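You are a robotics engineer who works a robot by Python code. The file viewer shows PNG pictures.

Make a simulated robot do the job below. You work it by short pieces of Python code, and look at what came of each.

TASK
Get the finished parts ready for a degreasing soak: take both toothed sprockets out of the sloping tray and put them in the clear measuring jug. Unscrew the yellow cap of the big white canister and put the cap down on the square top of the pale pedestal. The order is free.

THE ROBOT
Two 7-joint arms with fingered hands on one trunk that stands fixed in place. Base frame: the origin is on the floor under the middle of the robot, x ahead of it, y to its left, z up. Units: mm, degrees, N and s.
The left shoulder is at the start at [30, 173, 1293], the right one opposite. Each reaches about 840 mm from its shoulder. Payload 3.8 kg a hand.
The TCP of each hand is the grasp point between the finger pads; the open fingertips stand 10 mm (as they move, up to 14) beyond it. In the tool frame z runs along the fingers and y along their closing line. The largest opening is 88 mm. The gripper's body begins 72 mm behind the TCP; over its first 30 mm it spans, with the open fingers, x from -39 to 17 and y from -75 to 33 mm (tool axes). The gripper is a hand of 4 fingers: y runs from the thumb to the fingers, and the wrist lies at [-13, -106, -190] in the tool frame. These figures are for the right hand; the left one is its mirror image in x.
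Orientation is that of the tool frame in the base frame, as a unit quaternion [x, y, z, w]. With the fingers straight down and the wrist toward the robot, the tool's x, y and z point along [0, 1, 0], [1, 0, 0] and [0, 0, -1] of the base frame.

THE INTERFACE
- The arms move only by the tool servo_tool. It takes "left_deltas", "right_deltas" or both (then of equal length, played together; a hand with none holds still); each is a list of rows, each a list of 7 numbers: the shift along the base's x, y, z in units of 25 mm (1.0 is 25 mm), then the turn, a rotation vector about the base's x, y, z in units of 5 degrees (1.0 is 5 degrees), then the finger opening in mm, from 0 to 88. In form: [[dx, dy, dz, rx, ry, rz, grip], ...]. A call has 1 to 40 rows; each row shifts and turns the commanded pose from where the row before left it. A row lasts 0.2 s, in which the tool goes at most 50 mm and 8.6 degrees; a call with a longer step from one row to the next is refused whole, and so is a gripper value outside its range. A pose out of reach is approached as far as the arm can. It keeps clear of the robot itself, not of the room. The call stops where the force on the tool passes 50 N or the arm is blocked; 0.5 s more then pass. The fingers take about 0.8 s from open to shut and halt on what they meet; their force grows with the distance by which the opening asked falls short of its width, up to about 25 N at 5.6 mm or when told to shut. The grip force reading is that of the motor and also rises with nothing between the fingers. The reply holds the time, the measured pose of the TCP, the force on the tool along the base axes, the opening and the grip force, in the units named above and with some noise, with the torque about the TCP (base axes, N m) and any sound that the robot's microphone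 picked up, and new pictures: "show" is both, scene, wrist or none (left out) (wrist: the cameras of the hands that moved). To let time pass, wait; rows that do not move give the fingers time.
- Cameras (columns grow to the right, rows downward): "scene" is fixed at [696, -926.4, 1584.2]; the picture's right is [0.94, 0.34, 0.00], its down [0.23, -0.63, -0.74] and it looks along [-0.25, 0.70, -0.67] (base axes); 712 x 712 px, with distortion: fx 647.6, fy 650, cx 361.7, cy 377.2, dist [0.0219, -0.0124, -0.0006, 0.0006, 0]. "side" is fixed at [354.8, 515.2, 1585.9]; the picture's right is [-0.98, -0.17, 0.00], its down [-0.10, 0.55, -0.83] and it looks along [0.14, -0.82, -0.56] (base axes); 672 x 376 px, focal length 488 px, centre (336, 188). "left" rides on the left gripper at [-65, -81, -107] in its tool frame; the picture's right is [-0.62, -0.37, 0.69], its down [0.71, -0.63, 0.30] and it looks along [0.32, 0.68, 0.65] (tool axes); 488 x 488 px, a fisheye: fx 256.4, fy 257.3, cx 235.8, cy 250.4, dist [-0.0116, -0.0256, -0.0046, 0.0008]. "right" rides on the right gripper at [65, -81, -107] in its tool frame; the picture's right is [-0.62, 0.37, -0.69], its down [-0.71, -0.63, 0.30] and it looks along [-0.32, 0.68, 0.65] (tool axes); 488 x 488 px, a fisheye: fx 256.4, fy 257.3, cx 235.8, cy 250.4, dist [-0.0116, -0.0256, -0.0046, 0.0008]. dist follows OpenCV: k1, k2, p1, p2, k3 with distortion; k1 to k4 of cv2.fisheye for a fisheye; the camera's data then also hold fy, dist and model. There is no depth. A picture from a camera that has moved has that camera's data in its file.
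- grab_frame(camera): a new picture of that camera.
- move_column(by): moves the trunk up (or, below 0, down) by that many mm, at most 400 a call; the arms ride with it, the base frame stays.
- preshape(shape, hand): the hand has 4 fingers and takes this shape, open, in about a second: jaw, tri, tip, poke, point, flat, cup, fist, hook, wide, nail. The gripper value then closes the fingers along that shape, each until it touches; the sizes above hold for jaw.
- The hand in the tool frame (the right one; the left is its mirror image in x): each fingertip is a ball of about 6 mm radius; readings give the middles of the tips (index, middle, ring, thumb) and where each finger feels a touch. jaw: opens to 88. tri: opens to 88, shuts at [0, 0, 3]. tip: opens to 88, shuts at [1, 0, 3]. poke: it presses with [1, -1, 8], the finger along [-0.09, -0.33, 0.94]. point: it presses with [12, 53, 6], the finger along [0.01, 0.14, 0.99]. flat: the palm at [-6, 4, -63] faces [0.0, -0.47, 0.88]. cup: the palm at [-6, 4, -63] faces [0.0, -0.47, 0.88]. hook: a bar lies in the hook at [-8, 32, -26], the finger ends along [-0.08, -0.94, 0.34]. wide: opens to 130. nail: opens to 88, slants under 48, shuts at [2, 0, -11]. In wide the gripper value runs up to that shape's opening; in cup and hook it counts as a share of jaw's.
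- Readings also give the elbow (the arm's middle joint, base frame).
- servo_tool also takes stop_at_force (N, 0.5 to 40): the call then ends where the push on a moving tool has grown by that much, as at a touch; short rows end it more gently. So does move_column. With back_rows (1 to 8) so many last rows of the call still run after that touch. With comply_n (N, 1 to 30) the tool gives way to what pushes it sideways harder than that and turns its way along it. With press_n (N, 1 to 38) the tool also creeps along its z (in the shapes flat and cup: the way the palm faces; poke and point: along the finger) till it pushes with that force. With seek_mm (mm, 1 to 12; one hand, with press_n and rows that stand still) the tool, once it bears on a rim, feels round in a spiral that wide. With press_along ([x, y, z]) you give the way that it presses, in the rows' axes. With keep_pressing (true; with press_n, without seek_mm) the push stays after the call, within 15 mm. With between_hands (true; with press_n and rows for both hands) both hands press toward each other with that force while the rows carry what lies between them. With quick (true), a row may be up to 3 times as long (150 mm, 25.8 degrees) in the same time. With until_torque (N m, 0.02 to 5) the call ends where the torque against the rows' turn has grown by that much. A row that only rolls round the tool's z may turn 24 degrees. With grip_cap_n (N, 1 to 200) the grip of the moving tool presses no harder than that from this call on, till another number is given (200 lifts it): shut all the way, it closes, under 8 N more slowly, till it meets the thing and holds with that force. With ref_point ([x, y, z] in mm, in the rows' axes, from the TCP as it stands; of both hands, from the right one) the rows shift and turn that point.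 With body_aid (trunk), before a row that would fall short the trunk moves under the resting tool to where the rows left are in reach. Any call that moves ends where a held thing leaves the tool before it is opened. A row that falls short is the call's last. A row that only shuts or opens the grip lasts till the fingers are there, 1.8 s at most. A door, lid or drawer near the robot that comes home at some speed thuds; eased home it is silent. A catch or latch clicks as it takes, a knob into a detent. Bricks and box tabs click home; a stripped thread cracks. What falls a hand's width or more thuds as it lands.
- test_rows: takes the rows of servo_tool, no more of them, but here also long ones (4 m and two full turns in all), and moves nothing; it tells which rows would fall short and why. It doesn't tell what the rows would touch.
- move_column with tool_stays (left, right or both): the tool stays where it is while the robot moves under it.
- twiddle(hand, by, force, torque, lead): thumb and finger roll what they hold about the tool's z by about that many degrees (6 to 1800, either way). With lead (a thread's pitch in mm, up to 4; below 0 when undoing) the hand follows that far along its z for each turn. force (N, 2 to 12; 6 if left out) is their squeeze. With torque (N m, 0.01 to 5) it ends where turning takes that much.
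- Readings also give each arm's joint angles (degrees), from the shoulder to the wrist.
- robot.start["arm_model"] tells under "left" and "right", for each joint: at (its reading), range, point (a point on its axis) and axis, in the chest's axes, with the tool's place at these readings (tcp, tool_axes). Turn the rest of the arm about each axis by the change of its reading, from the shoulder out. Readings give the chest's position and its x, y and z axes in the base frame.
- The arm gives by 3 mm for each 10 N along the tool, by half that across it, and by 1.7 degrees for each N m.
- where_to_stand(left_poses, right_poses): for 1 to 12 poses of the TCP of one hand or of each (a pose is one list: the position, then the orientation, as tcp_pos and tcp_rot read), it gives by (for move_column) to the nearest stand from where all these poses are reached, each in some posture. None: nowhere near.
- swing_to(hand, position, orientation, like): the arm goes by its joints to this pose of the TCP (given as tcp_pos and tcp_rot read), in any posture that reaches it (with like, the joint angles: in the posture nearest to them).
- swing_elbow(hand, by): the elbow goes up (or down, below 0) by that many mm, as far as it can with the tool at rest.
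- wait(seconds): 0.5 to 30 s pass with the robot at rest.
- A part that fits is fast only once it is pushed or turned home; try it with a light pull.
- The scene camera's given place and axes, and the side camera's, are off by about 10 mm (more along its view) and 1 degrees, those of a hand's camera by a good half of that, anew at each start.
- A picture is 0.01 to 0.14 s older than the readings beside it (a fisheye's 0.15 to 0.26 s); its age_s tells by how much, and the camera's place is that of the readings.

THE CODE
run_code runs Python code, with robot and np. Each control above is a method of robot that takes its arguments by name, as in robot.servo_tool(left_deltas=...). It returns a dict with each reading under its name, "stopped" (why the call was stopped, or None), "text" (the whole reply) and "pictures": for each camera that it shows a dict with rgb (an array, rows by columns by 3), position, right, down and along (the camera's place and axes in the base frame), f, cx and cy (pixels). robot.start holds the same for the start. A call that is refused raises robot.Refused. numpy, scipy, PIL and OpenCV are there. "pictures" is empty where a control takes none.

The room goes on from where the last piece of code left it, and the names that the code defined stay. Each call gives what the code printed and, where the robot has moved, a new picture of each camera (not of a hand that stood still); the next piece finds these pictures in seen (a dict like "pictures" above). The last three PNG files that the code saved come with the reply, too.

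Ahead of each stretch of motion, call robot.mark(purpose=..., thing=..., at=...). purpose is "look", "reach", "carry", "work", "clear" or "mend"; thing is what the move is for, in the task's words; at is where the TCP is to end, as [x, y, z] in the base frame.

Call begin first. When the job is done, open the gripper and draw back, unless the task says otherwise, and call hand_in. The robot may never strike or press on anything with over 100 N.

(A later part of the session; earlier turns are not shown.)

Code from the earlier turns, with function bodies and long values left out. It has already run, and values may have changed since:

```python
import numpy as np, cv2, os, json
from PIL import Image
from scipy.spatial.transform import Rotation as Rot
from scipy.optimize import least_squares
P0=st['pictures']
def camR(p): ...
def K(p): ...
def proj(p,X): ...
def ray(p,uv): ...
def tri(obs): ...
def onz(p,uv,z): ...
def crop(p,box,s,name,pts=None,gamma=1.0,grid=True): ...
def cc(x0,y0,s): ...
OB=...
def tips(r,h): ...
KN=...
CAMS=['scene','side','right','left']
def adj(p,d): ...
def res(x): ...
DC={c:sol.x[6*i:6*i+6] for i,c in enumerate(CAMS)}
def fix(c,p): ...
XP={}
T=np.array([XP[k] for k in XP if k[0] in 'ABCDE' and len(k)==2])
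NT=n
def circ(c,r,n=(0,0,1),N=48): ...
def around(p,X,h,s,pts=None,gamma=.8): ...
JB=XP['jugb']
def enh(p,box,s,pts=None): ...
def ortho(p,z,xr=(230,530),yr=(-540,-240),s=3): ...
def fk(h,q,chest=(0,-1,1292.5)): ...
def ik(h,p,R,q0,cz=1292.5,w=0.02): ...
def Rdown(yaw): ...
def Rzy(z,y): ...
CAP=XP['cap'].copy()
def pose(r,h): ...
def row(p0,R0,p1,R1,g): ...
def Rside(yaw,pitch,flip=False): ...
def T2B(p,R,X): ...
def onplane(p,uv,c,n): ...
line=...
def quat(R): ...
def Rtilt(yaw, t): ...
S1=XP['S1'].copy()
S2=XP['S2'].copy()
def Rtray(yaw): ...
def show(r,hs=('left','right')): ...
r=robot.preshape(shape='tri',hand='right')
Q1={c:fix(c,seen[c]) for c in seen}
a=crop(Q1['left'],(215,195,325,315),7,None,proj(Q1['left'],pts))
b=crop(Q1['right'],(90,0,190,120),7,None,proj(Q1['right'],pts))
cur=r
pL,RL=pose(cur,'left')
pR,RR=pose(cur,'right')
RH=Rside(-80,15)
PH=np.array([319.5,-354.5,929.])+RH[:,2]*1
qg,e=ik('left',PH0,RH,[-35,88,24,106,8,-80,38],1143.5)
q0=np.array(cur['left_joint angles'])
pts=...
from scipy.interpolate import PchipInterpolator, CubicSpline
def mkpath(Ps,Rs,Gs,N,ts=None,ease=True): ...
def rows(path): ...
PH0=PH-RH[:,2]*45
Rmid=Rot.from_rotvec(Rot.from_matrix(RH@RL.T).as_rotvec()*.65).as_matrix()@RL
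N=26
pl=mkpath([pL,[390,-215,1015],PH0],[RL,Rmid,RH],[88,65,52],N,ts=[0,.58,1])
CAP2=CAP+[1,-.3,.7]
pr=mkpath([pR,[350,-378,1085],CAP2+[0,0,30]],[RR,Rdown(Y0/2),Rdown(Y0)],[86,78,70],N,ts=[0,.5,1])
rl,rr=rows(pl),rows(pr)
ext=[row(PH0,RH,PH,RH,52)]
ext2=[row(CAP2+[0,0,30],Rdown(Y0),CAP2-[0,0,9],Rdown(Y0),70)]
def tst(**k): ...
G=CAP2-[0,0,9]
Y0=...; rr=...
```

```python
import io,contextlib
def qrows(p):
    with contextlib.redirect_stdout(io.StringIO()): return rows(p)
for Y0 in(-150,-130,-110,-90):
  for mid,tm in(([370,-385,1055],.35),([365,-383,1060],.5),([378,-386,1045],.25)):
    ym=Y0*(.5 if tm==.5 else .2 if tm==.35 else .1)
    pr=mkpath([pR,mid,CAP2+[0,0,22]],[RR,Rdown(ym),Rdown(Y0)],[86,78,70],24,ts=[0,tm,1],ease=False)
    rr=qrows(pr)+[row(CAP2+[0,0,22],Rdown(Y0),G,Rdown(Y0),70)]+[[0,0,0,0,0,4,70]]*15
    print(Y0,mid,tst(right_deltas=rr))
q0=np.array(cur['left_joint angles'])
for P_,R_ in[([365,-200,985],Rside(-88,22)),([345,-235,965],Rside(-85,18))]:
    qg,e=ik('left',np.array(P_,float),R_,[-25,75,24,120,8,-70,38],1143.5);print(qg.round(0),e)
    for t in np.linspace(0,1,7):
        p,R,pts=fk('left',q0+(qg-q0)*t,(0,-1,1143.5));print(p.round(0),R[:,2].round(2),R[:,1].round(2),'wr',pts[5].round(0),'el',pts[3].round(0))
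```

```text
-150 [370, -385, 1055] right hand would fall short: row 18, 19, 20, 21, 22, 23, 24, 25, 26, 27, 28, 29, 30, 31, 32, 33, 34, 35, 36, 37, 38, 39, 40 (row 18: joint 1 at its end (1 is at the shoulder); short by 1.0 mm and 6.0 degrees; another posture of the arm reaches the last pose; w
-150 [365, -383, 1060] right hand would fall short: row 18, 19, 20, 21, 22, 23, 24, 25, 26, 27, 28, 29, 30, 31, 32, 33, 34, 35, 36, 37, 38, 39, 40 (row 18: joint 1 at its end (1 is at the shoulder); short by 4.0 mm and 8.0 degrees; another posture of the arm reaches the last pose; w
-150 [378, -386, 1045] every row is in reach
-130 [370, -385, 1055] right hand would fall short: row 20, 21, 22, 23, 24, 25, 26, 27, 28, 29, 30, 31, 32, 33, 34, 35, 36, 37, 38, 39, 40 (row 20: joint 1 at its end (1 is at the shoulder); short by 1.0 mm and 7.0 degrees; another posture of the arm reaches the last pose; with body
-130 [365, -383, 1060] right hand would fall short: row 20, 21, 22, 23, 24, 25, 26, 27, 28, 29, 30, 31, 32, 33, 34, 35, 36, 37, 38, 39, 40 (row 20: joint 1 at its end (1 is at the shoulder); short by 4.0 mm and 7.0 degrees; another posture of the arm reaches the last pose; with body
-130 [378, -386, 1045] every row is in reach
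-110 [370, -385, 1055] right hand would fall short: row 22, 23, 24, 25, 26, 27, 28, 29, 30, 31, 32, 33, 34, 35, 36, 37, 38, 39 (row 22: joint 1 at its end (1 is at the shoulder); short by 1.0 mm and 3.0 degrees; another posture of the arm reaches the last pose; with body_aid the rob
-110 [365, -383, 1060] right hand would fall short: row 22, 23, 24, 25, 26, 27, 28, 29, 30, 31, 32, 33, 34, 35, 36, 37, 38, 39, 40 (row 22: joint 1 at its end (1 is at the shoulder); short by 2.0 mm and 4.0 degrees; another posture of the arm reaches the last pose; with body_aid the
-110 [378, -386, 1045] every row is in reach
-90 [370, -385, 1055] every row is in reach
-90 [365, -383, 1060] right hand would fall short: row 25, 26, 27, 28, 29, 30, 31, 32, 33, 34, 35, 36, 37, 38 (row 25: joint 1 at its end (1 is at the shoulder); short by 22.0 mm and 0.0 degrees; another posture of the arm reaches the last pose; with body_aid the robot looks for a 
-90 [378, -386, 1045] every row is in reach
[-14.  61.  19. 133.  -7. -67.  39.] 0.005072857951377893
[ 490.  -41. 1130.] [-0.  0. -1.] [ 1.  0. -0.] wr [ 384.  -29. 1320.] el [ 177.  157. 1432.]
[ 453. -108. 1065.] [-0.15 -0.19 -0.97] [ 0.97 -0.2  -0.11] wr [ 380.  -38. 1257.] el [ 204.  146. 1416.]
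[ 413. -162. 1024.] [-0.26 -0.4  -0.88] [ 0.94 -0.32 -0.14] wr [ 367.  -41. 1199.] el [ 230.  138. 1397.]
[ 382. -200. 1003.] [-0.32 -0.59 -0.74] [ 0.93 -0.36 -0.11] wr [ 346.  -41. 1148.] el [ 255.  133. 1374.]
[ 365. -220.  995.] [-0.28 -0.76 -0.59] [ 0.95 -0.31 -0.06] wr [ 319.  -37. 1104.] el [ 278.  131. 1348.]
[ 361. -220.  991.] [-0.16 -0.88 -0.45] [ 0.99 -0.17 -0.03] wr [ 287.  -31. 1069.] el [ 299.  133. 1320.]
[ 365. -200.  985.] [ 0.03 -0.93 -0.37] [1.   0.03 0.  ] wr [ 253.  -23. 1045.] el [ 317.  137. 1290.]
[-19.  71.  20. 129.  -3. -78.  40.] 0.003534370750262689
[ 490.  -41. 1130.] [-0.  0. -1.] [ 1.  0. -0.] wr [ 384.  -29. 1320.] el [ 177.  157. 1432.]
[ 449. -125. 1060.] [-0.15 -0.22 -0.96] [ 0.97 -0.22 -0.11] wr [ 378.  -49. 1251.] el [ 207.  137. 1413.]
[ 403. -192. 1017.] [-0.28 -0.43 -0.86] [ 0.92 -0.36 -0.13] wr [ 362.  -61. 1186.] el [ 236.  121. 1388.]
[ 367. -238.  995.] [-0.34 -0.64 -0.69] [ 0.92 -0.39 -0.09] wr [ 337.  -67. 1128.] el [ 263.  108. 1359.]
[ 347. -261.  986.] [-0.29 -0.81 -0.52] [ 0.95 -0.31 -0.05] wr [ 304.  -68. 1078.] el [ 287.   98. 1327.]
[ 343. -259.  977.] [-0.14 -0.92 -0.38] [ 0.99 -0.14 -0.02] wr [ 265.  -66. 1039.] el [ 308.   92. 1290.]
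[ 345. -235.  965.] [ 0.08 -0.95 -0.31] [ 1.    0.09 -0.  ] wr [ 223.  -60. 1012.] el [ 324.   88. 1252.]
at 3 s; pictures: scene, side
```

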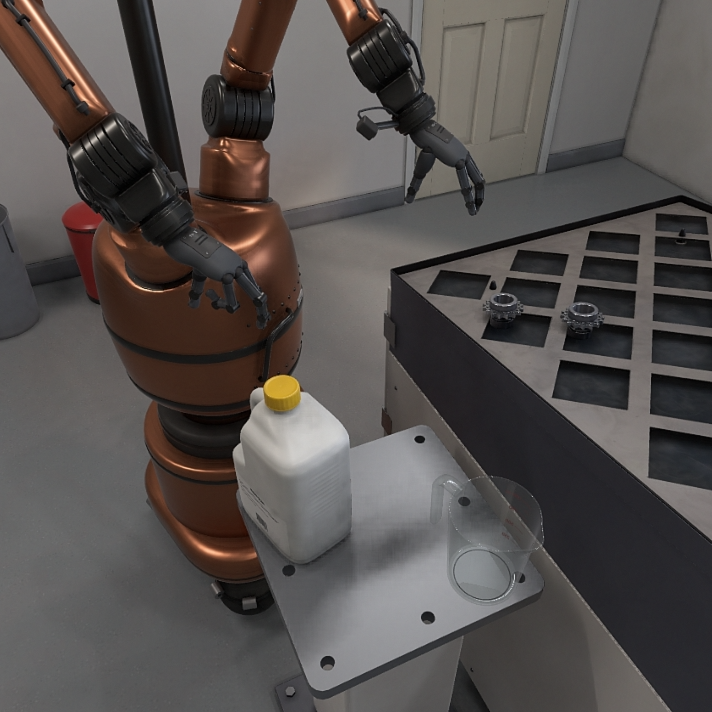

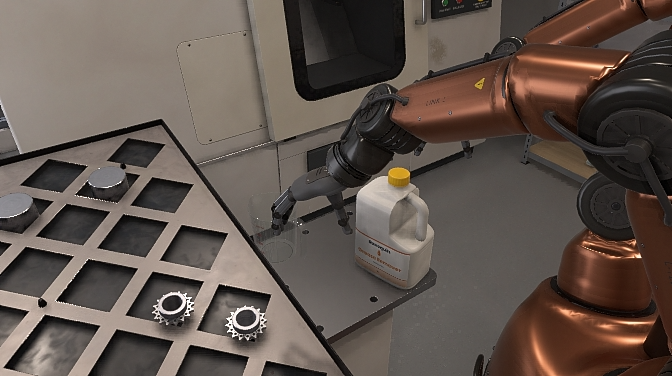

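```python
robot.mark(purpose='reach',thing='handle of the white canister (to hold it)',at=[float(v) for v in PH])
r=robot.swing_to(hand='left',position=[345,-235,965],orientation=[float(v) for v in quat(Rside(-85,18))],like=[-19,71,20,129,-3,-78,40]); show(r);cur=r
q0=np.array(cur['right_joint angles'])
for Y0,like in((-140,[35,25,25,105,118,-80,-20]),(-140,[60,35,50,105,-70,80,150])):
    qg,e=ik('right',CAP2+[0,0,35],Rdown(Y0),like,1143.5);print(qg.round(0),e)
    for t in np.linspace(0,1,7):
        p,R,pts=fk('right',q0+(qg-q0)*t,(0,-1,1143.5));print(p.round(0),R[:,2].round(2),R[:,1].round(2),'wr',pts[5].round(0),'el',pts[3].round(0))
pL,RL=pose(cur,'left')
print(tst(left_deltas=qrows(mkpath([pL,PH0,PH],[RL,RH,RH],[88,52,52],12))))
```

```text
t 6.4 stopped None
left [ 346.6 -234.7  963.9] yaw 4.8 z [ 0.079 -0.946 -0.313] F [-0.2, -0.2, -1.0] M [-0.03, 0.03, -0.02] w 87.8 ff 0.1 q [-19.1, 71.2, 20.5, 129.2, -3.3, -77.5, 40.0]
right [ 298.  -355.3 1097.8] yaw 0.2 z [-0.001  0.001 -1.   ] F [-0.2, -0.8, -0.7] M [-0.02, 0.02, -0.02] w 86.3 ff 0.0 q [26.2, -18.5, -10.6, 137.5, 14.6, 20.8, -56.0]
chest position [-0.0, 0.4, 1143.9]
[ 32.  27.  26.  99. 126. -93. -24.] 0.003760632899019475
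[ 298. -357. 1098.] [-0. -0. -1.] [ 1. -0. -0.] wr [ 192. -369. 1288.] el [ -35. -260. 1450.]
[ 387. -396. 1131.] [ 0.24  0.   -0.97] [ 0.9  -0.37  0.23] wr [ 240. -369. 1290.] el [   5. -276. 1451.]
[ 443. -438. 1153.] [ 0.41 -0.05 -0.91] [ 0.63 -0.7   0.33] wr [ 289. -364. 1288.] el [  45. -292. 1446.]
[ 464. -472. 1150.] [ 0.48 -0.13 -0.87] [ 0.25 -0.93  0.28] wr [ 336. -354. 1281.] el [  83. -306. 1435.]
[ 454. -480. 1122.] [ 0.42 -0.18 -0.89] [-0.16 -0.98  0.13] wr [ 379. -340. 1271.] el [ 120. -320. 1419.]
[ 423. -451. 1082.] [ 0.25 -0.16 -0.96] [-0.52 -0.86  0.  ] wr [ 419. -325. 1259.] el [ 154. -332. 1399.]
[ 382. -388. 1057.] [ 0. -0. -1.] [-0.77 -0.64 -0.  ] wr [ 455. -310. 1247.] el [ 185. -342. 1373.]
[ 48.  33.  49.  99. -61. 102. 161.] 0.005750817709240115
[ 298. -357. 1098.] [-0. -0. -1.] [ 1. -0. -0.] wr [ 192. -369. 1288.] el [ -35. -260. 1450.]
[ 303. -315. 1083.] [-0.25  0.28 -0.93] [ 0.94 -0.16 -0.3 ] wr [ 247. -364. 1288.] el [  11. -276. 1451.]
[ 303. -293. 1071.] [-0.42  0.46 -0.78] [ 0.71 -0.37 -0.6 ] wr [ 300. -353. 1281.] el [  55. -295. 1444.]
[ 309. -292. 1061.] [-0.45  0.55 -0.7 ] [ 0.34 -0.62 -0.71] wr [ 349. -338. 1270.] el [  95. -315. 1429.]
[ 326. -310. 1051.] [-0.36  0.53 -0.77] [-0.07 -0.84 -0.55] wr [ 391. -324. 1259.] el [ 130. -337. 1406.]
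[ 353. -343. 1048.] [-0.2   0.35 -0.92] [-0.44 -0.87 -0.23] wr [ 426. -313. 1251.] el [ 158. -359. 1378.]
[ 382. -388. 1057.] [ 0.  0. -1.] [-0.77 -0.64 -0.  ] wr [ 455. -310. 1247.] el [ 180. -380. 1344.]
every row is in reach
at 6 s; pictures: scene, left, side
```

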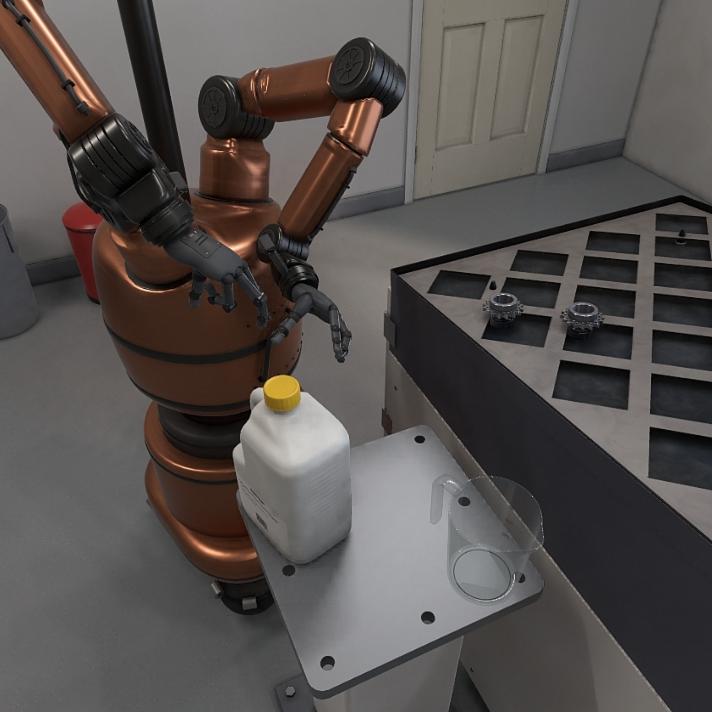

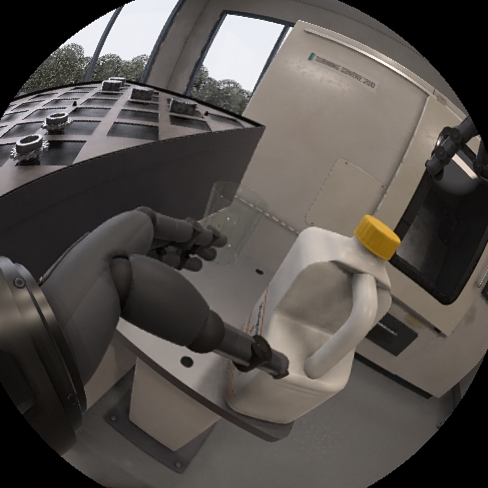

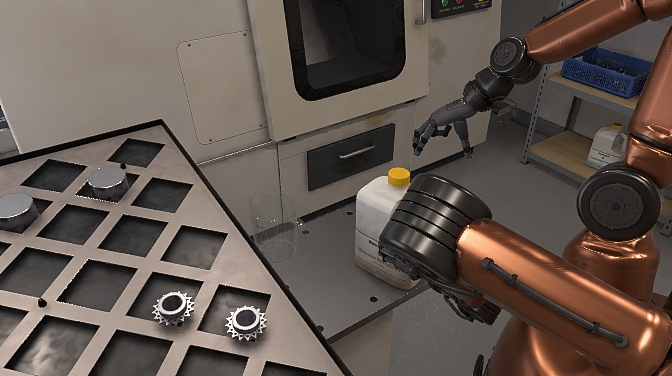

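```python
Q2={c:fix(c,seen[c]) for c in seen}
pts=np.vstack([circ(CAP2,22,N=24),circ(CAP2-[0,0,22],23,N=24),line,np.array([XP[k] for k in('H4','H8')]),circ([319.5,-354.5,929],11.5,N=16),circ([319.5,-354.5,900],11.5,N=16)])
crop(Q2['left'],(170,200,420,440),4,'a.png',proj(Q2['left'],pts))
pR,RR=pose(cur,'right')
for Y0 in(-150,-130):
  for mid,tm,ym in(([378,-386,1047],.25,-15),([380,-387,1045],.25,-8),([372,-385,1047],.25,-15)):
    pr=mkpath([pR,mid,CAP2+[0,0,22]],[RR,Rdown(ym),Rdown(Y0)],[86,78,70],24,ts=[0,tm,1],ease=False)
    pl=mkpath([pL,PH0,PH],[RL,RH,RH],[88,52,52],24)
    rr=qrows(pr)+[row(CAP2+[0,0,22],Rdown(Y0),G,Rdown(Y0),70)]+[[0,0,0,0,0,4.4,70]]*15
    print(Y0,mid,tst(right_deltas=rr,left_deltas=qrows(pl)+[[0]*6+[52]]*16))
```

```text
-150 [378, -386, 1047] every row is in reach
-150 [380, -387, 1045] every row is in reach
-150 [372, -385, 1047] every row is in reach
-130 [378, -386, 1047] every row is in reach
-130 [380, -387, 1045] every row is in reach
-130 [372, -385, 1047] every row is in reach
at 6 s; pictures: scene, side, a.png
```

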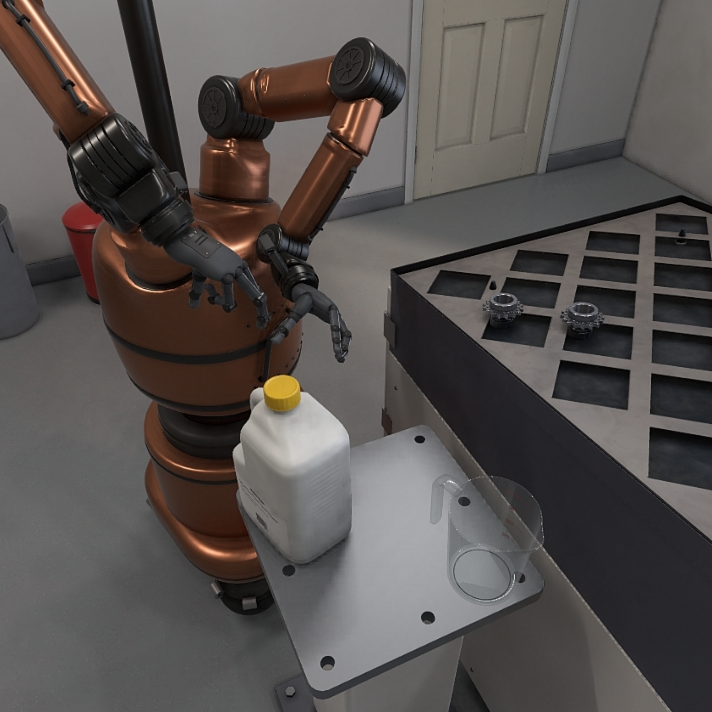

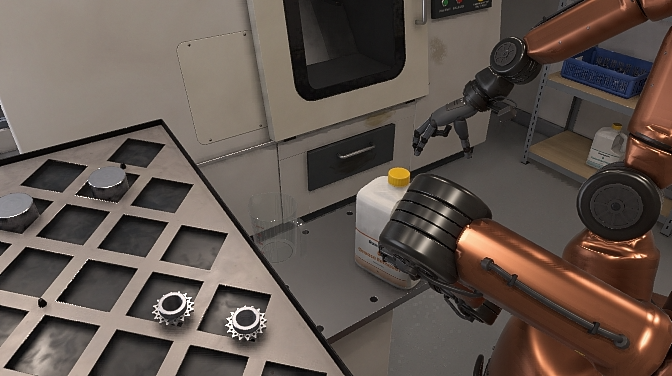

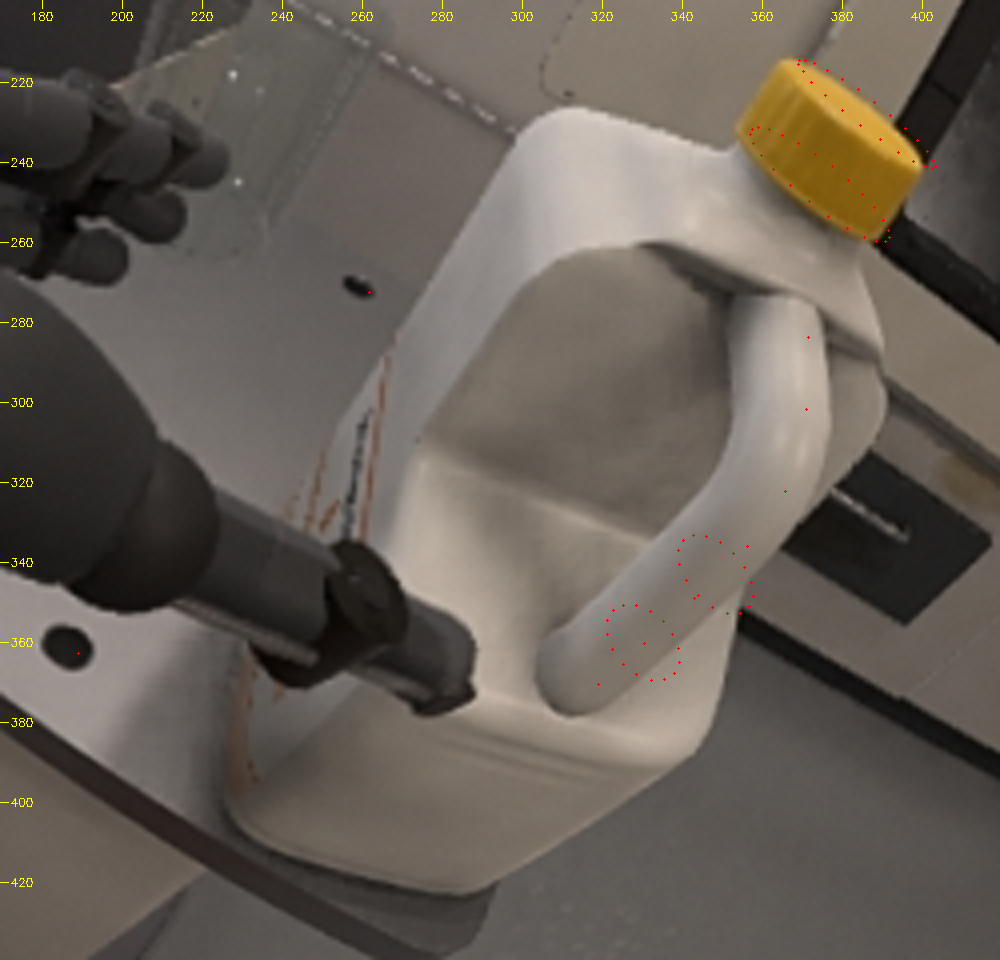

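```python
g=robot.grab_frame(camera='left'); print([k for k in g]); pg=g['pictures']['left']; print(pg['position'],seen['left']['position'],pg['along'],seen['left']['along'],pg['age_s'])
Q2l=fix('left',pg)
crop(Q2l,(170,200,420,440),4,'a.png',proj(Q2l,pts))
crop(Q2l,(0,70,130,200),8,'b.png',proj(Q2l,np.vstack([circ(S1,22.5,NT,24),circ(S2,22.5,NT,24),T])))
```

```text
['stopped', 'text', 'taken', 'pictures']
[ 259.  -161.9 1058.8] [ 259.  -161.9 1058.8] [ 0.7273 -0.4569 -0.5122] [ 0.7273 -0.4569 -0.5122] 0.245
at 6 s; pictures: a.png, b.png
```

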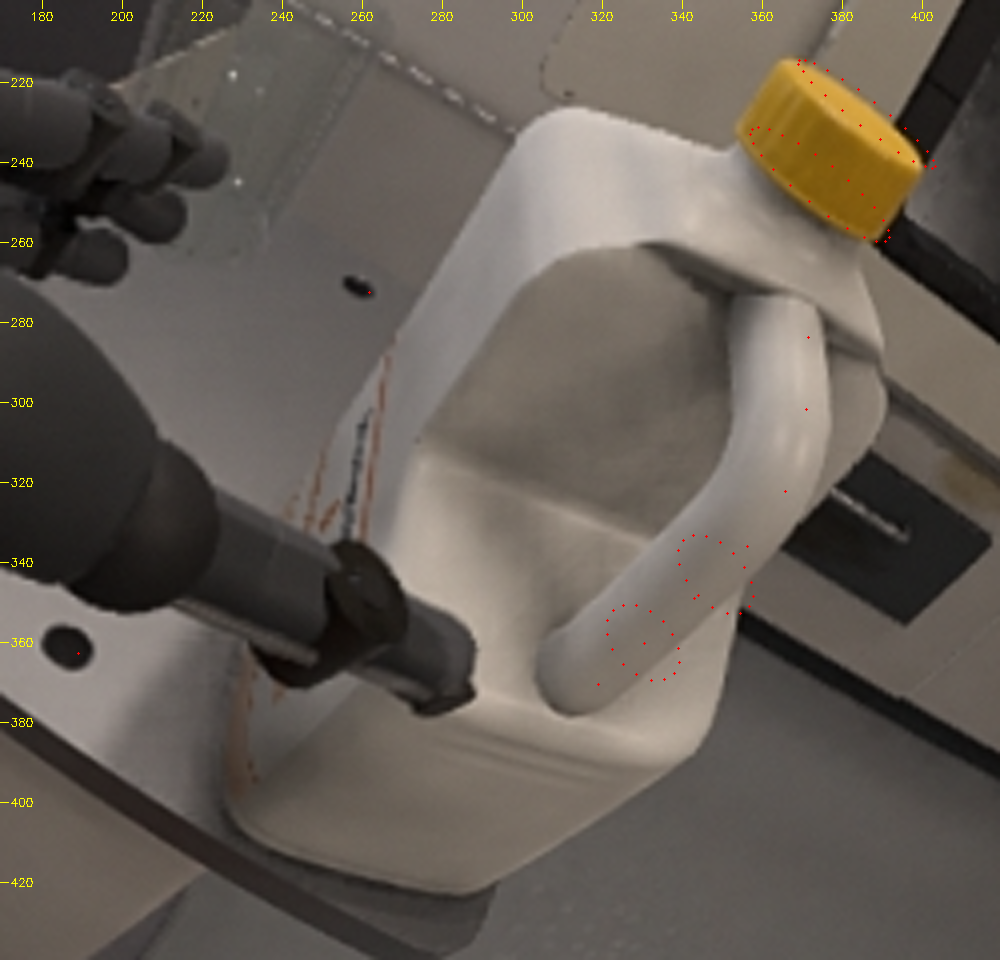

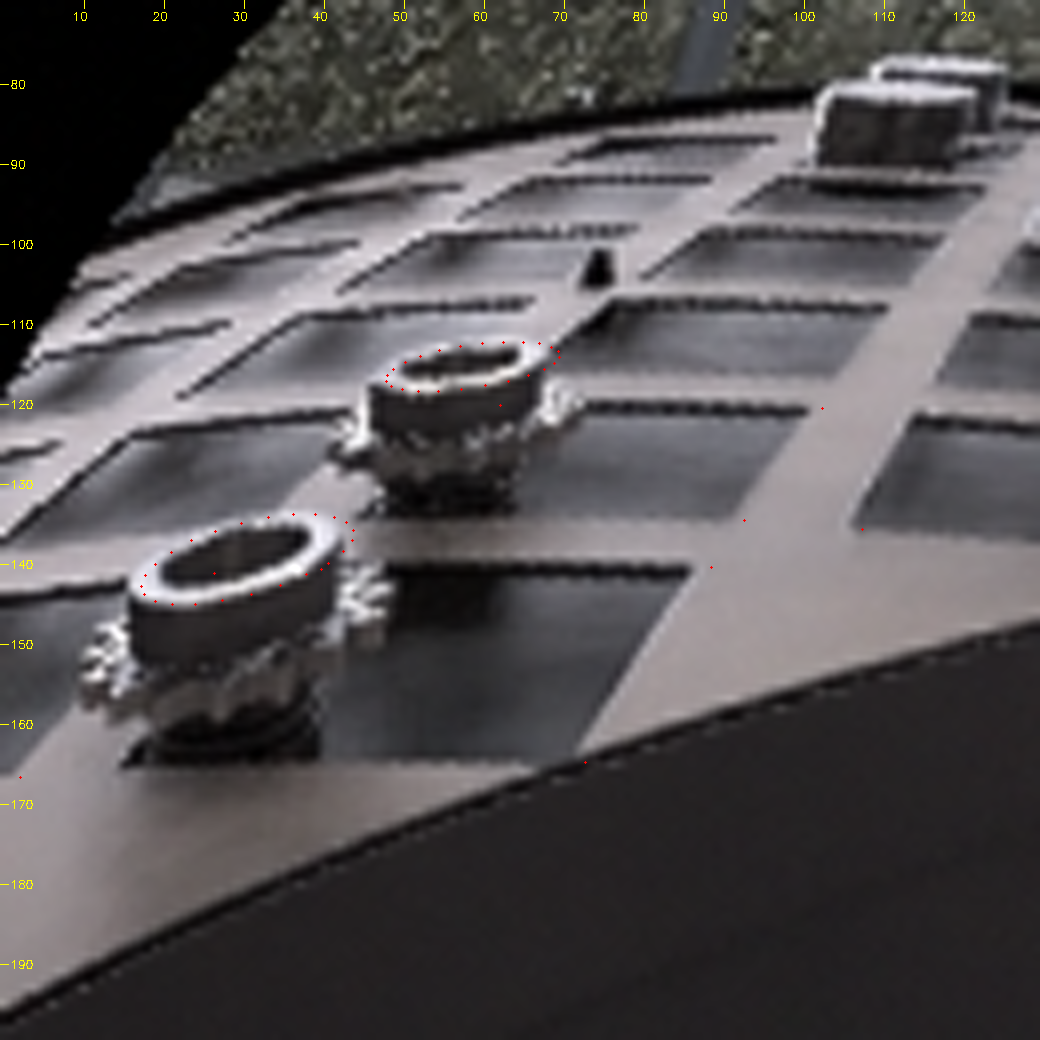

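```python
def unadj(q,d):
    p=dict(q);R=Rot.from_rotvec(np.radians(d[3:])).as_matrix()@camR(q);p['right'],p['down'],p['along']=R;p['position']=q['position']-R.T@d[:3];return p
VW={c:(c,P0[c]) for c in CAMS}
VW['R1']=('right',unadj(Q1['right'],DC['right']));VW['L1']=('left',unadj(Q1['left'],DC['left']));VW['L2']=('left',pg)
def addobs(v,f,d):
    for k,u in d.items(): OB.setdefault(k,{})[v]=f(*u)
addobs('L2',cc(170,200,4),{'H4':(358,286),'H8':(67,647),'cap':(853,114)})
addobs('L2',cc(0,70,8),{'S1':(235,558),'S2':(457,365),'Ax':(695,567),'Bx':(812,408),'Em':(850,527),'Cm':(14,775)})
addobs('R1',cc(70,150,5),{'H1':(150,158),'H2':(445,213),'H8':(142,498),'H5':(786,838),'cap':(801,598)})
addobs('R1',cc(90,0,7),{'S1':(233,362),'S2':(525,310),'Am':(302,598),'Ax':(530,523),'Ap':(345,371)})
addobs('L1',cc(215,195,7),{'S1':(423,587),'S2':(153,212),'Ax':(538,102),'Ap':(283,421),'Cx':(214,512),'Bp':(70,128)})
def BA():
    global DC,XP,QV,DV
    keys=list(OB);mv=[v for v in VW if VW[v][0] in('left','right')]
    X0=np.array([XP[k] if k in XP else tri([(fix(*VW[v]),uv) for v,uv in OB[k].items()])[0] for k in keys]);nv=len(mv)
    def build(x):
        D={c:x[6*i:6*i+6] for i,c in enumerate(CAMS)};E={v:x[24+6*i:30+6*i] for i,v in enumerate(mv)}
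        return D,E,{v:adj(p,D[c]+E.get(v,0)) for v,(c,p) in VW.items()},x[24+6*nv:].reshape(-1,3)
    byv={v:([i for i,k in enumerate(keys) if v in OB[k]],np.array([OB[k][v] for k in keys if v in OB[k]])) for v in VW}
    sg=np.array([1 if k in('H3','jugb') else .7 if k=='cap' else .4 for k in keys])
    def res(x):
        D,E,Q,X=build(x);r=[]
        for v,(ii,uv) in byv.items():
            if len(ii): r+=list(((proj(Q[v],X[ii])-uv)/sg[ii,None]).ravel())
        for v,Xk,uv,s in KN: r+=list((proj(Q[v] if VW[v][0] in('scene','side') else adj(VW[v][1],D[VW[v][0]]),Xk)[0]-uv)/s)
        for c in CAMS: r+=list(D[c]/(np.array([6,6,10,.6,.6,.6]) if c in('scene','side') else np.array([3,3,4,.4,.4,.4])))
        for v in mv: r+=list(E[v]/np.array([.6,.6,.6,.08,.08,.08]))
        z=np.array([X[i][2] for i,k in enumerate(keys) if k[0]=='H']);r+=list((z-z.mean())/.3)
        return np.array(r)
    s=least_squares(res,np.r_[np.concatenate([DC[c] for c in CAMS]),np.zeros(6*nv),X0.ravel()],loss='soft_l1',f_scale=2)
    DC,DV,QV,X=build(s.x);XP=dict(zip(keys,X))
    for c in CAMS: print(c,DC[c].round(2))
    for v in mv: print(v,DV[v].round(2),'rms',np.sqrt(((proj(QV[v],X[byv[v][0]])-byv[v][1])**2).mean()).round(2))
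    for k in('cap','S1','S2','jugb','H1','H8','H5'): print(k,XP[k].round(1))
BA()
TL=tips(cur,'left');TR=tips(cur,'right')
ps=fix('scene',seen['scene'])
crop(ps,(170,270,370,390),6,'a.png',proj(ps,np.vstack([TL,TR])),gamma=.6)
pts=np.vstack([circ(XP['cap'],22,N=24),circ(XP['cap']-[0,0,22],23,N=24),line,circ([319.5,-354.5,929],11.5,N=16),circ([319.5,-354.5,900],11.5,N=16)])
crop(QV['L2'],(280,200,420,390),5,'b.png',proj(QV['L2'],pts))
```

```text
scene [-0.51  0.81  1.45  0.47 -0.65 -0.47]
side [ 1.2   2.88 -1.16  0.01 -0.28  0.09]
right [ 1.23  1.05 -2.61 -0.12  0.05  0.09]
left [ 2.31  1.   -8.95 -0.25 -0.16  0.1 ]
right [ 0.37 -0.02 -0.2  -0.02  0.05  0.01] rms 0.22
left [-0.2  -0.05  0.13  0.01 -0.09 -0.01] rms 0.25
R1 [-0.31 -0.    0.15  0.02 -0.04 -0.  ] rms 0.46
L1 [-0.25  0.26  0.14 -0.03 -0.02  0.01] rms 0.26
L2 [ 1.38  0.06 -0.42 -0.01  0.16 -0.  ] rms 0.26
cap [ 381.9 -387.2 1020.8]
S1 [601.    3.4 955.9]
S2 [728.4   4.1 967.2]
jugb [ 675.9 -386.5  750.3]
H1 [ 516.7 -164.   751.1]
H8 [ 412.4 -268.4  751.1]
H5 [ 517.4 -582.3  751. ]
at 6 s; pictures: a.png, b.png
```

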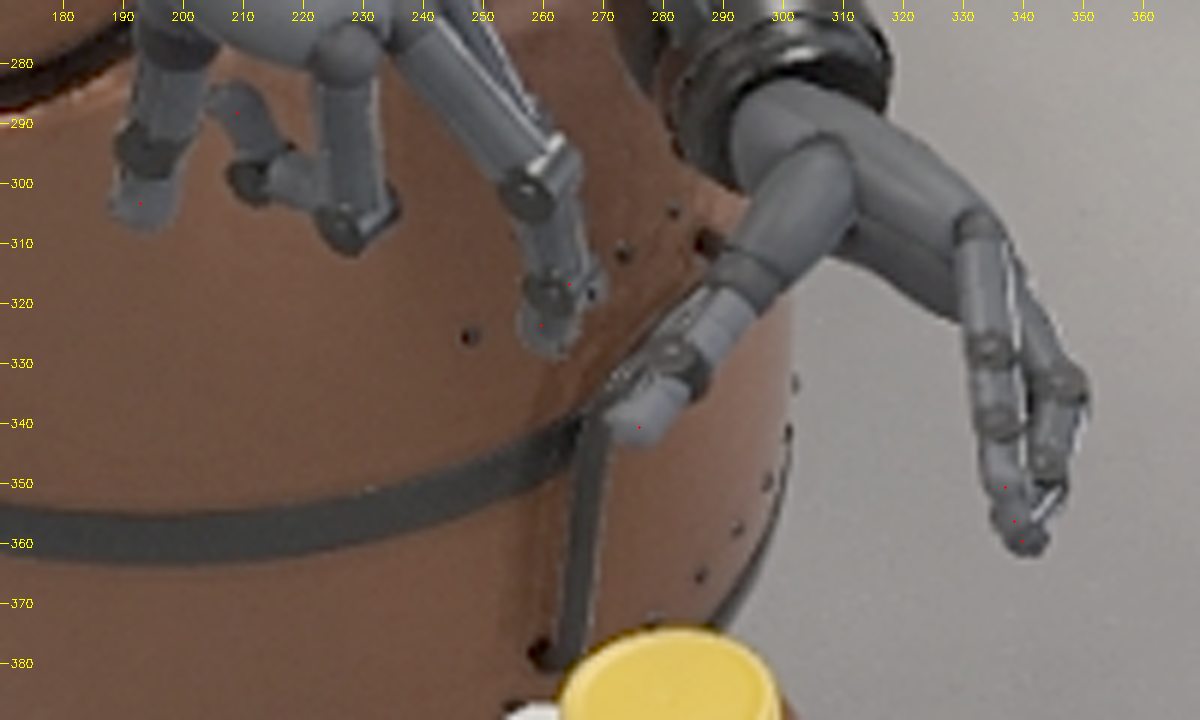

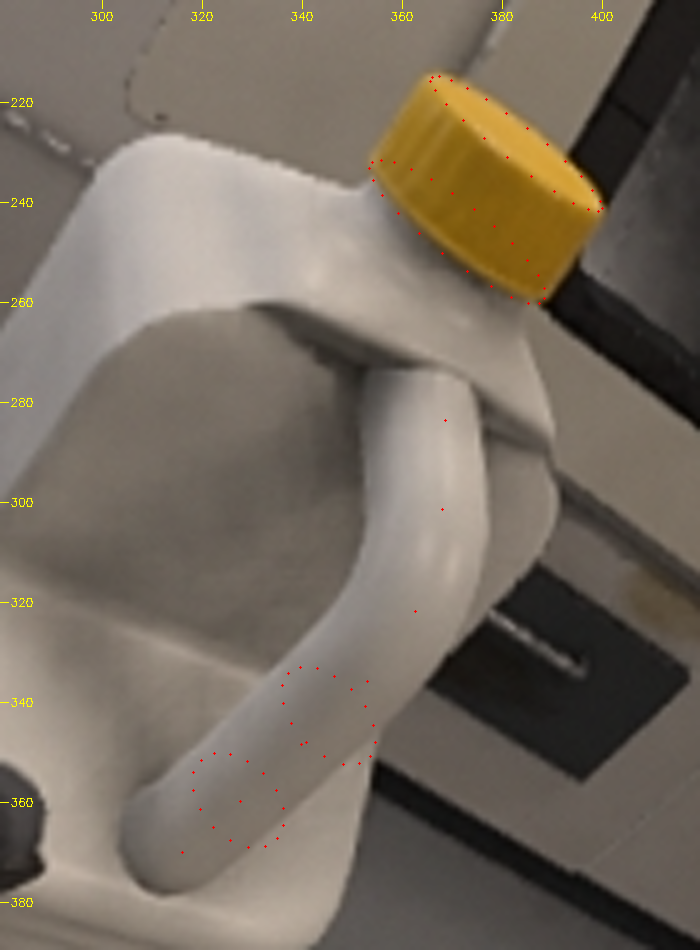

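```python
CAP2=XP['cap'].copy();Y0=-140
PH=np.array([320.8,-354.5,929.])+RH[:,2]*1;PH0=PH-RH[:,2]*45
pr=mkpath([pR,[380,-387,1046],CAP2+[0,0,22]],[RR,Rdown(-8),Rdown(Y0)],[86,78,70],24,ts=[0,.27,1],ease=False)
pl=mkpath([pL,PH0,PH],[RL,RH,RH],[88,50,50],24,ts=[0,.55,1])
rl,rr=rows(pl),rows(pr)
t=tst(right_deltas=rr,left_deltas=rl);print(t)
if t.startswith('every'):
    robot.mark(purpose='reach',thing='yellow cap and handle of the white canister',at=[382,-387,1043])
    r=robot.servo_tool(left_deltas=rl,right_deltas=rr);show(r);cur=r
```

```text
rows 24 max step 9.3 0.7
rows 24 max step 21.3 7.5
every row is in reach
t 13.6 stopped None
left [ 318.8 -355.3  929.1] yaw 10.3 z [ 0.173 -0.952 -0.253] F [0.4, 0.1, 0.3] M [-0.02, 0.04, 0.03] w 51.9 ff 0.1 q [-20.4, 97.8, 39.5, 105.4, -0.8, -82.6, 20.5]
right [ 382.  -387.7 1042.1] yaw -140.2 z [-0.002 -0.004 -1.   ] F [0.1, -0.9, -0.7] M [0.0, -0.01, -0.03] w 72.8 ff 0.1 q [-33.7, 85.7, -108.9, 99.3, 38.9, 78.3, 75.8]
chest position [0.5, -0.3, 1141.8]
at 14 s; pictures: scene, right, left, side
```

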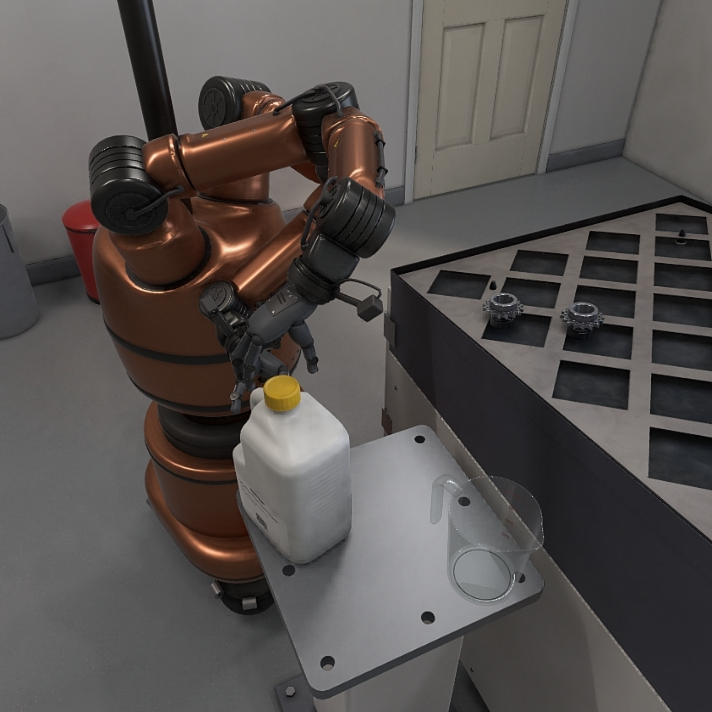

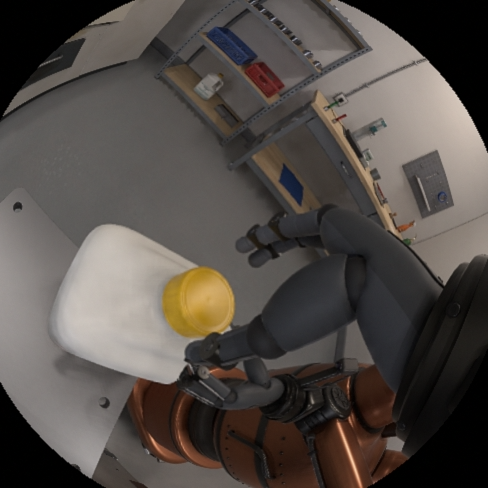

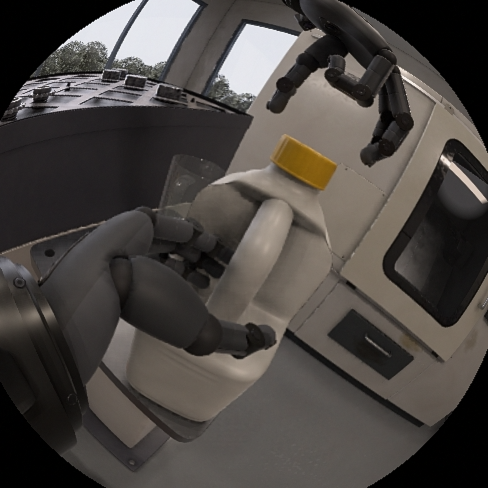

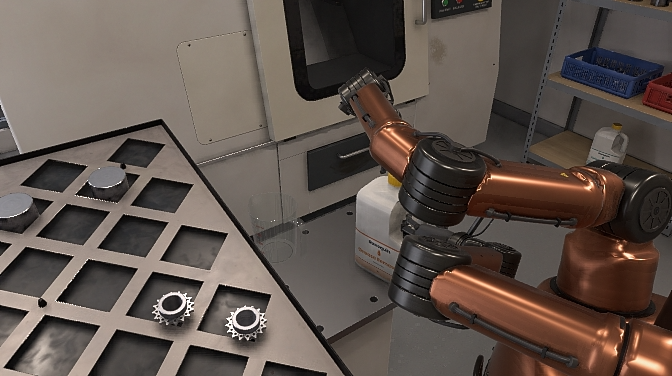

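```python
print(r['text'])
def yellowfit(p,c_init,fixz=False):
    im=p['rgb'].astype(float);y=(im[...,0]+im[...,1])/2-im[...,2];y=y/((im[...,0]+im[...,1])/2+10)
    return y
pr_=fix('right',seen['right']);pl_=fix('left',seen['left'])
pts=np.vstack([circ(CAP2,22,N=36),circ(CAP2-[0,0,21],23,N=36),np.array([XP[k] for k in('H8',)]),tips(cur,'right')])
crop(pr_,(140,220,290,380),6,'a.png',proj(pr_,pts))
pts=np.vstack([circ(CAP2,22,N=36),circ(CAP2-[0,0,21],23,N=36),tips(cur,'right'),tips(cur,'left'),circ([320.8,-354.5,929],11.5,N=16),circ([320.8,-354.5,900],11.5,N=16)])
crop(pl_,(150,80,400,370),4,'b.png',proj(pl_,pts),gamma=.7)
```

```text
time: 13.6
left_tcp_pos: [318.8, -355.3, 929.1]
left_tcp_rot: [0.507, 0.607, -0.391, 0.469]
left_ft_force: [0.4, 0.1, 0.3]
left_moment: [-0.02, 0.04, 0.03]
left_grip_width: 51.9
left_finger_force: 0.1
left_shape: jaw
left_fingertips: [[-4.7, 31.4, 4.2], [9.2, 31.8, 2.2], [22.7, 31.8, 0.0], [0.0, -31.5, 3.2]]
left_joint angles: [-20.4, 97.8, 39.5, 105.4, -0.8, -82.6, 20.5]
left_elbow: [316.4, 24.7, 1118.6]
right_tcp_pos: [382.0, -387.7, 1042.1]
right_tcp_rot: [0.906, -0.424, 0.0, 0.002]
right_ft_force: [0.1, -0.9, -0.7]
right_moment: [0.0, -0.01, -0.03]
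right_grip_width: 72.8
right_finger_force: 0.1
right_shape: tri
right_fingertips: [[7.0, 41.1, 3.8], [-6.9, 41.0, 3.0], [-20.7, -6.2, -45.9], [-0.6, -42.2, 3.4]]
right_joint angles: [-33.7, 85.7, -108.9, 99.3, 38.9, 78.3, 75.8]
right_elbow: [313.4, -46.3, 1229.3]
left joints allow a turn about the tool's z of: [10.0, -200.0]
right joints allow a turn about the tool's z of: [100.0, -120.0]
trunk travel left (down, up): [-150.0, 440.0]
chest position: [0.5, -0.3, 1141.8]
chest axes: [[1.0, 0.0, -0.0004], [0.0, 1.0, 0.0002], [0.0004, -0.0002, 1.0]]
at 14 s; pictures: a.png, b.png
```

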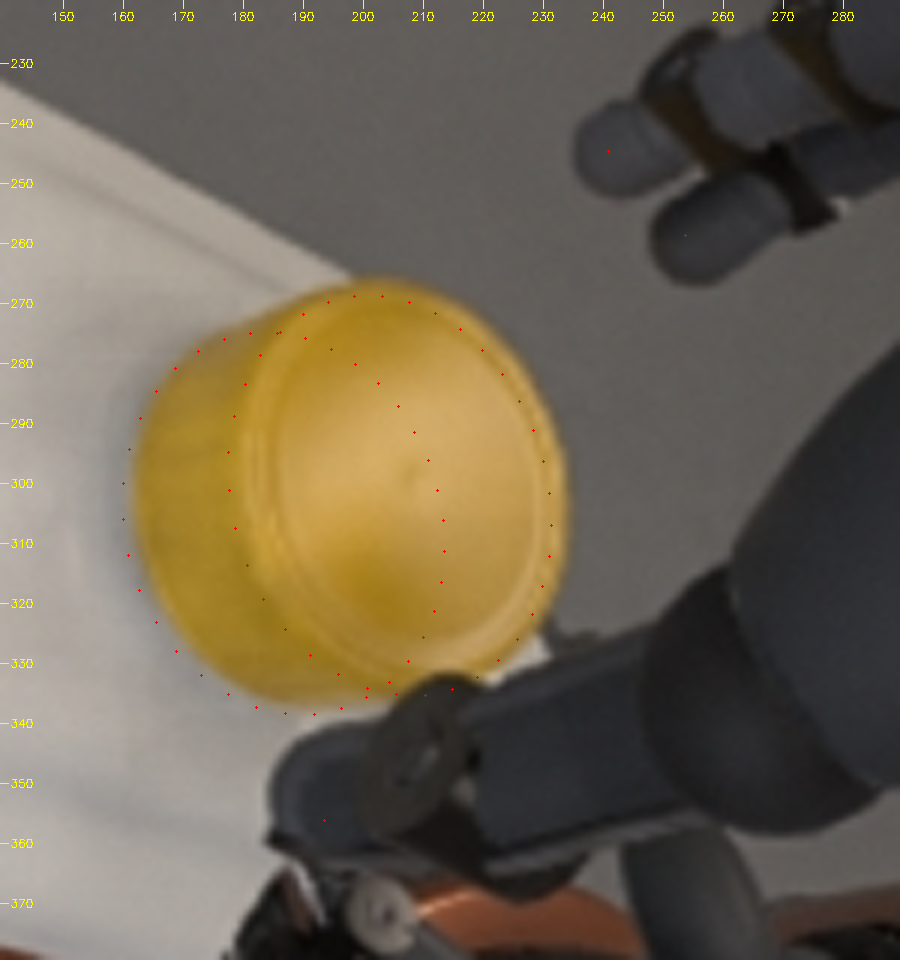

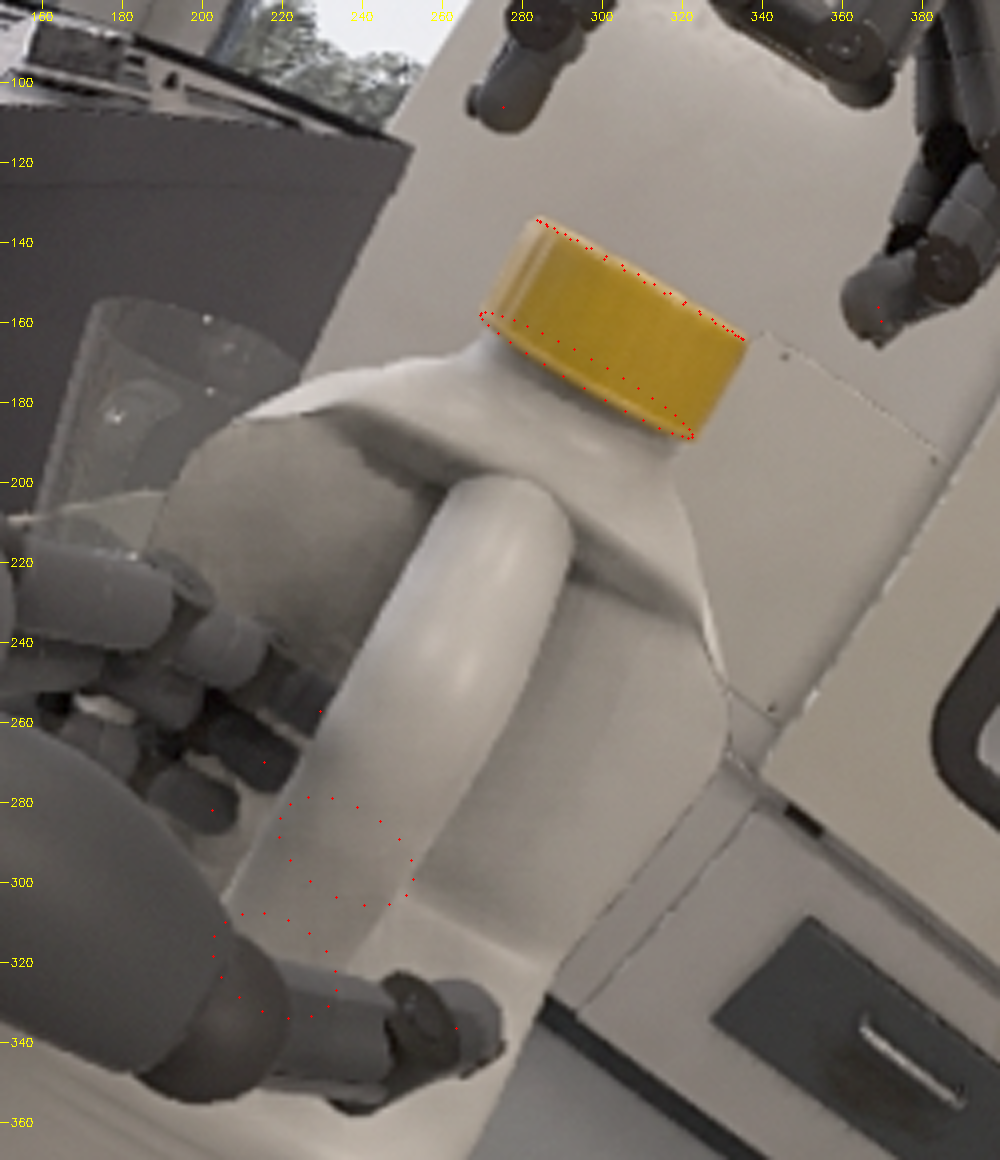

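```python
pR,RR=pose(cur,'right');pL,RL=pose(cur,'left')
G=np.array([381.7,-387.5,1013.5])
d=(G-pR)/25
print(tst(right_deltas=[list(d)+[0,0,0,64]]+[[0,0,0,0,0,1.7,46]]*39,left_deltas=[[.08,0,0,0,0,0,23]]+[[0]*6+[23]]*39))
w=[.15,.25,.25,.2,.1,.05]
rr=[[float(v) for v in d*f]+[0,0,0,g] for f,g in zip(w,[70,68,66,64,62,60])]
rl=[[.05,0,0,0,0,0,44],[.04,0,0,0,0,0,36],[0,0,0,0,0,0,30],[0,0,0,0,0,0,24],[0,0,0,0,0,0,18],[0,0,0,0,0,0,10]]
rr+=[[0]*6+[52],[0]*6+[46],[0]*6+[30]];rl+=[[0]*6+[0]]*3
robot.mark(purpose='reach',thing='yellow cap and handle of the white canister',at=[float(v) for v in G])
r=robot.servo_tool(left_deltas=rl,right_deltas=rr);print(r['text']);cur=r
```

```text
every row is in reach
time: 16.6
left_tcp_pos: [322.3, -356.8, 930.6]
left_tcp_rot: [0.51, 0.606, -0.39, 0.47]
left_ft_force: [1.1, -3.4, 0.3]
left_mean force: [0.83, -3.0, 0.19]
left_moment: [0.09, -0.14, 0.01]
left_grip_width: 15.1
left_finger_force: 25.2
left_shape: jaw
left_fingertips: [[-7.0, 13.0, 2.9], [10.4, 15.6, 3.2], [22.7, 15.2, 0.1], [-0.9, -15.4, 1.5]]
left_touch: [[-5.9, 10.0, 1.2], [9.7, 11.2, 1.7], [23.8, 12.1, 0.5], [-0.5, -12.4, 1.3]]
left_joint angles: [-20.4, 97.6, 39.5, 105.1, -0.7, -82.2, 20.3]
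left_elbow: [316.6, 26.2, 1120.5]
right_tcp_pos: [380.7, -387.6, 1015.3]
right_tcp_rot: [0.906, -0.423, -0.001, 0.002]
right_ft_force: [2.1, 1.4, 0.2]
right_mean force: [1.71, 1.3, -0.19]
right_moment: [0.01, -0.04, 0.02]
right_grip_width: 35.8
right_finger_force: 25.0
right_shape: tri
right_fingertips: [[6.5, 27.1, 2.9], [-6.6, 25.8, 2.9], [-21.2, -6.0, -50.5], [0.0, -25.6, 2.9]]
right_touch: [[5.7, 23.3, 3.2], [-5.7, 23.9, 2.9], -, [0.3, -23.7, 3.1]]
right_joint angles: [-33.4, 87.5, -106.0, 101.1, 41.2, 75.4, 76.4]
right_elbow: [317.2, -40.3, 1216.5]
left joints allow a turn about the tool's z of: [0.0, -200.0]
right joints allow a turn about the tool's z of: [110.0, -110.0]
trunk travel left (down, up): [-150.0, 440.0]
chest position: [0.8, -0.4, 1141.8]
chest axes: [[1.0, 0.0, -0.0006], [0.0, 1.0, 0.0003], [0.0006, -0.0003, 1.0]]
at 17 s; pictures: scene, right, left, side
```

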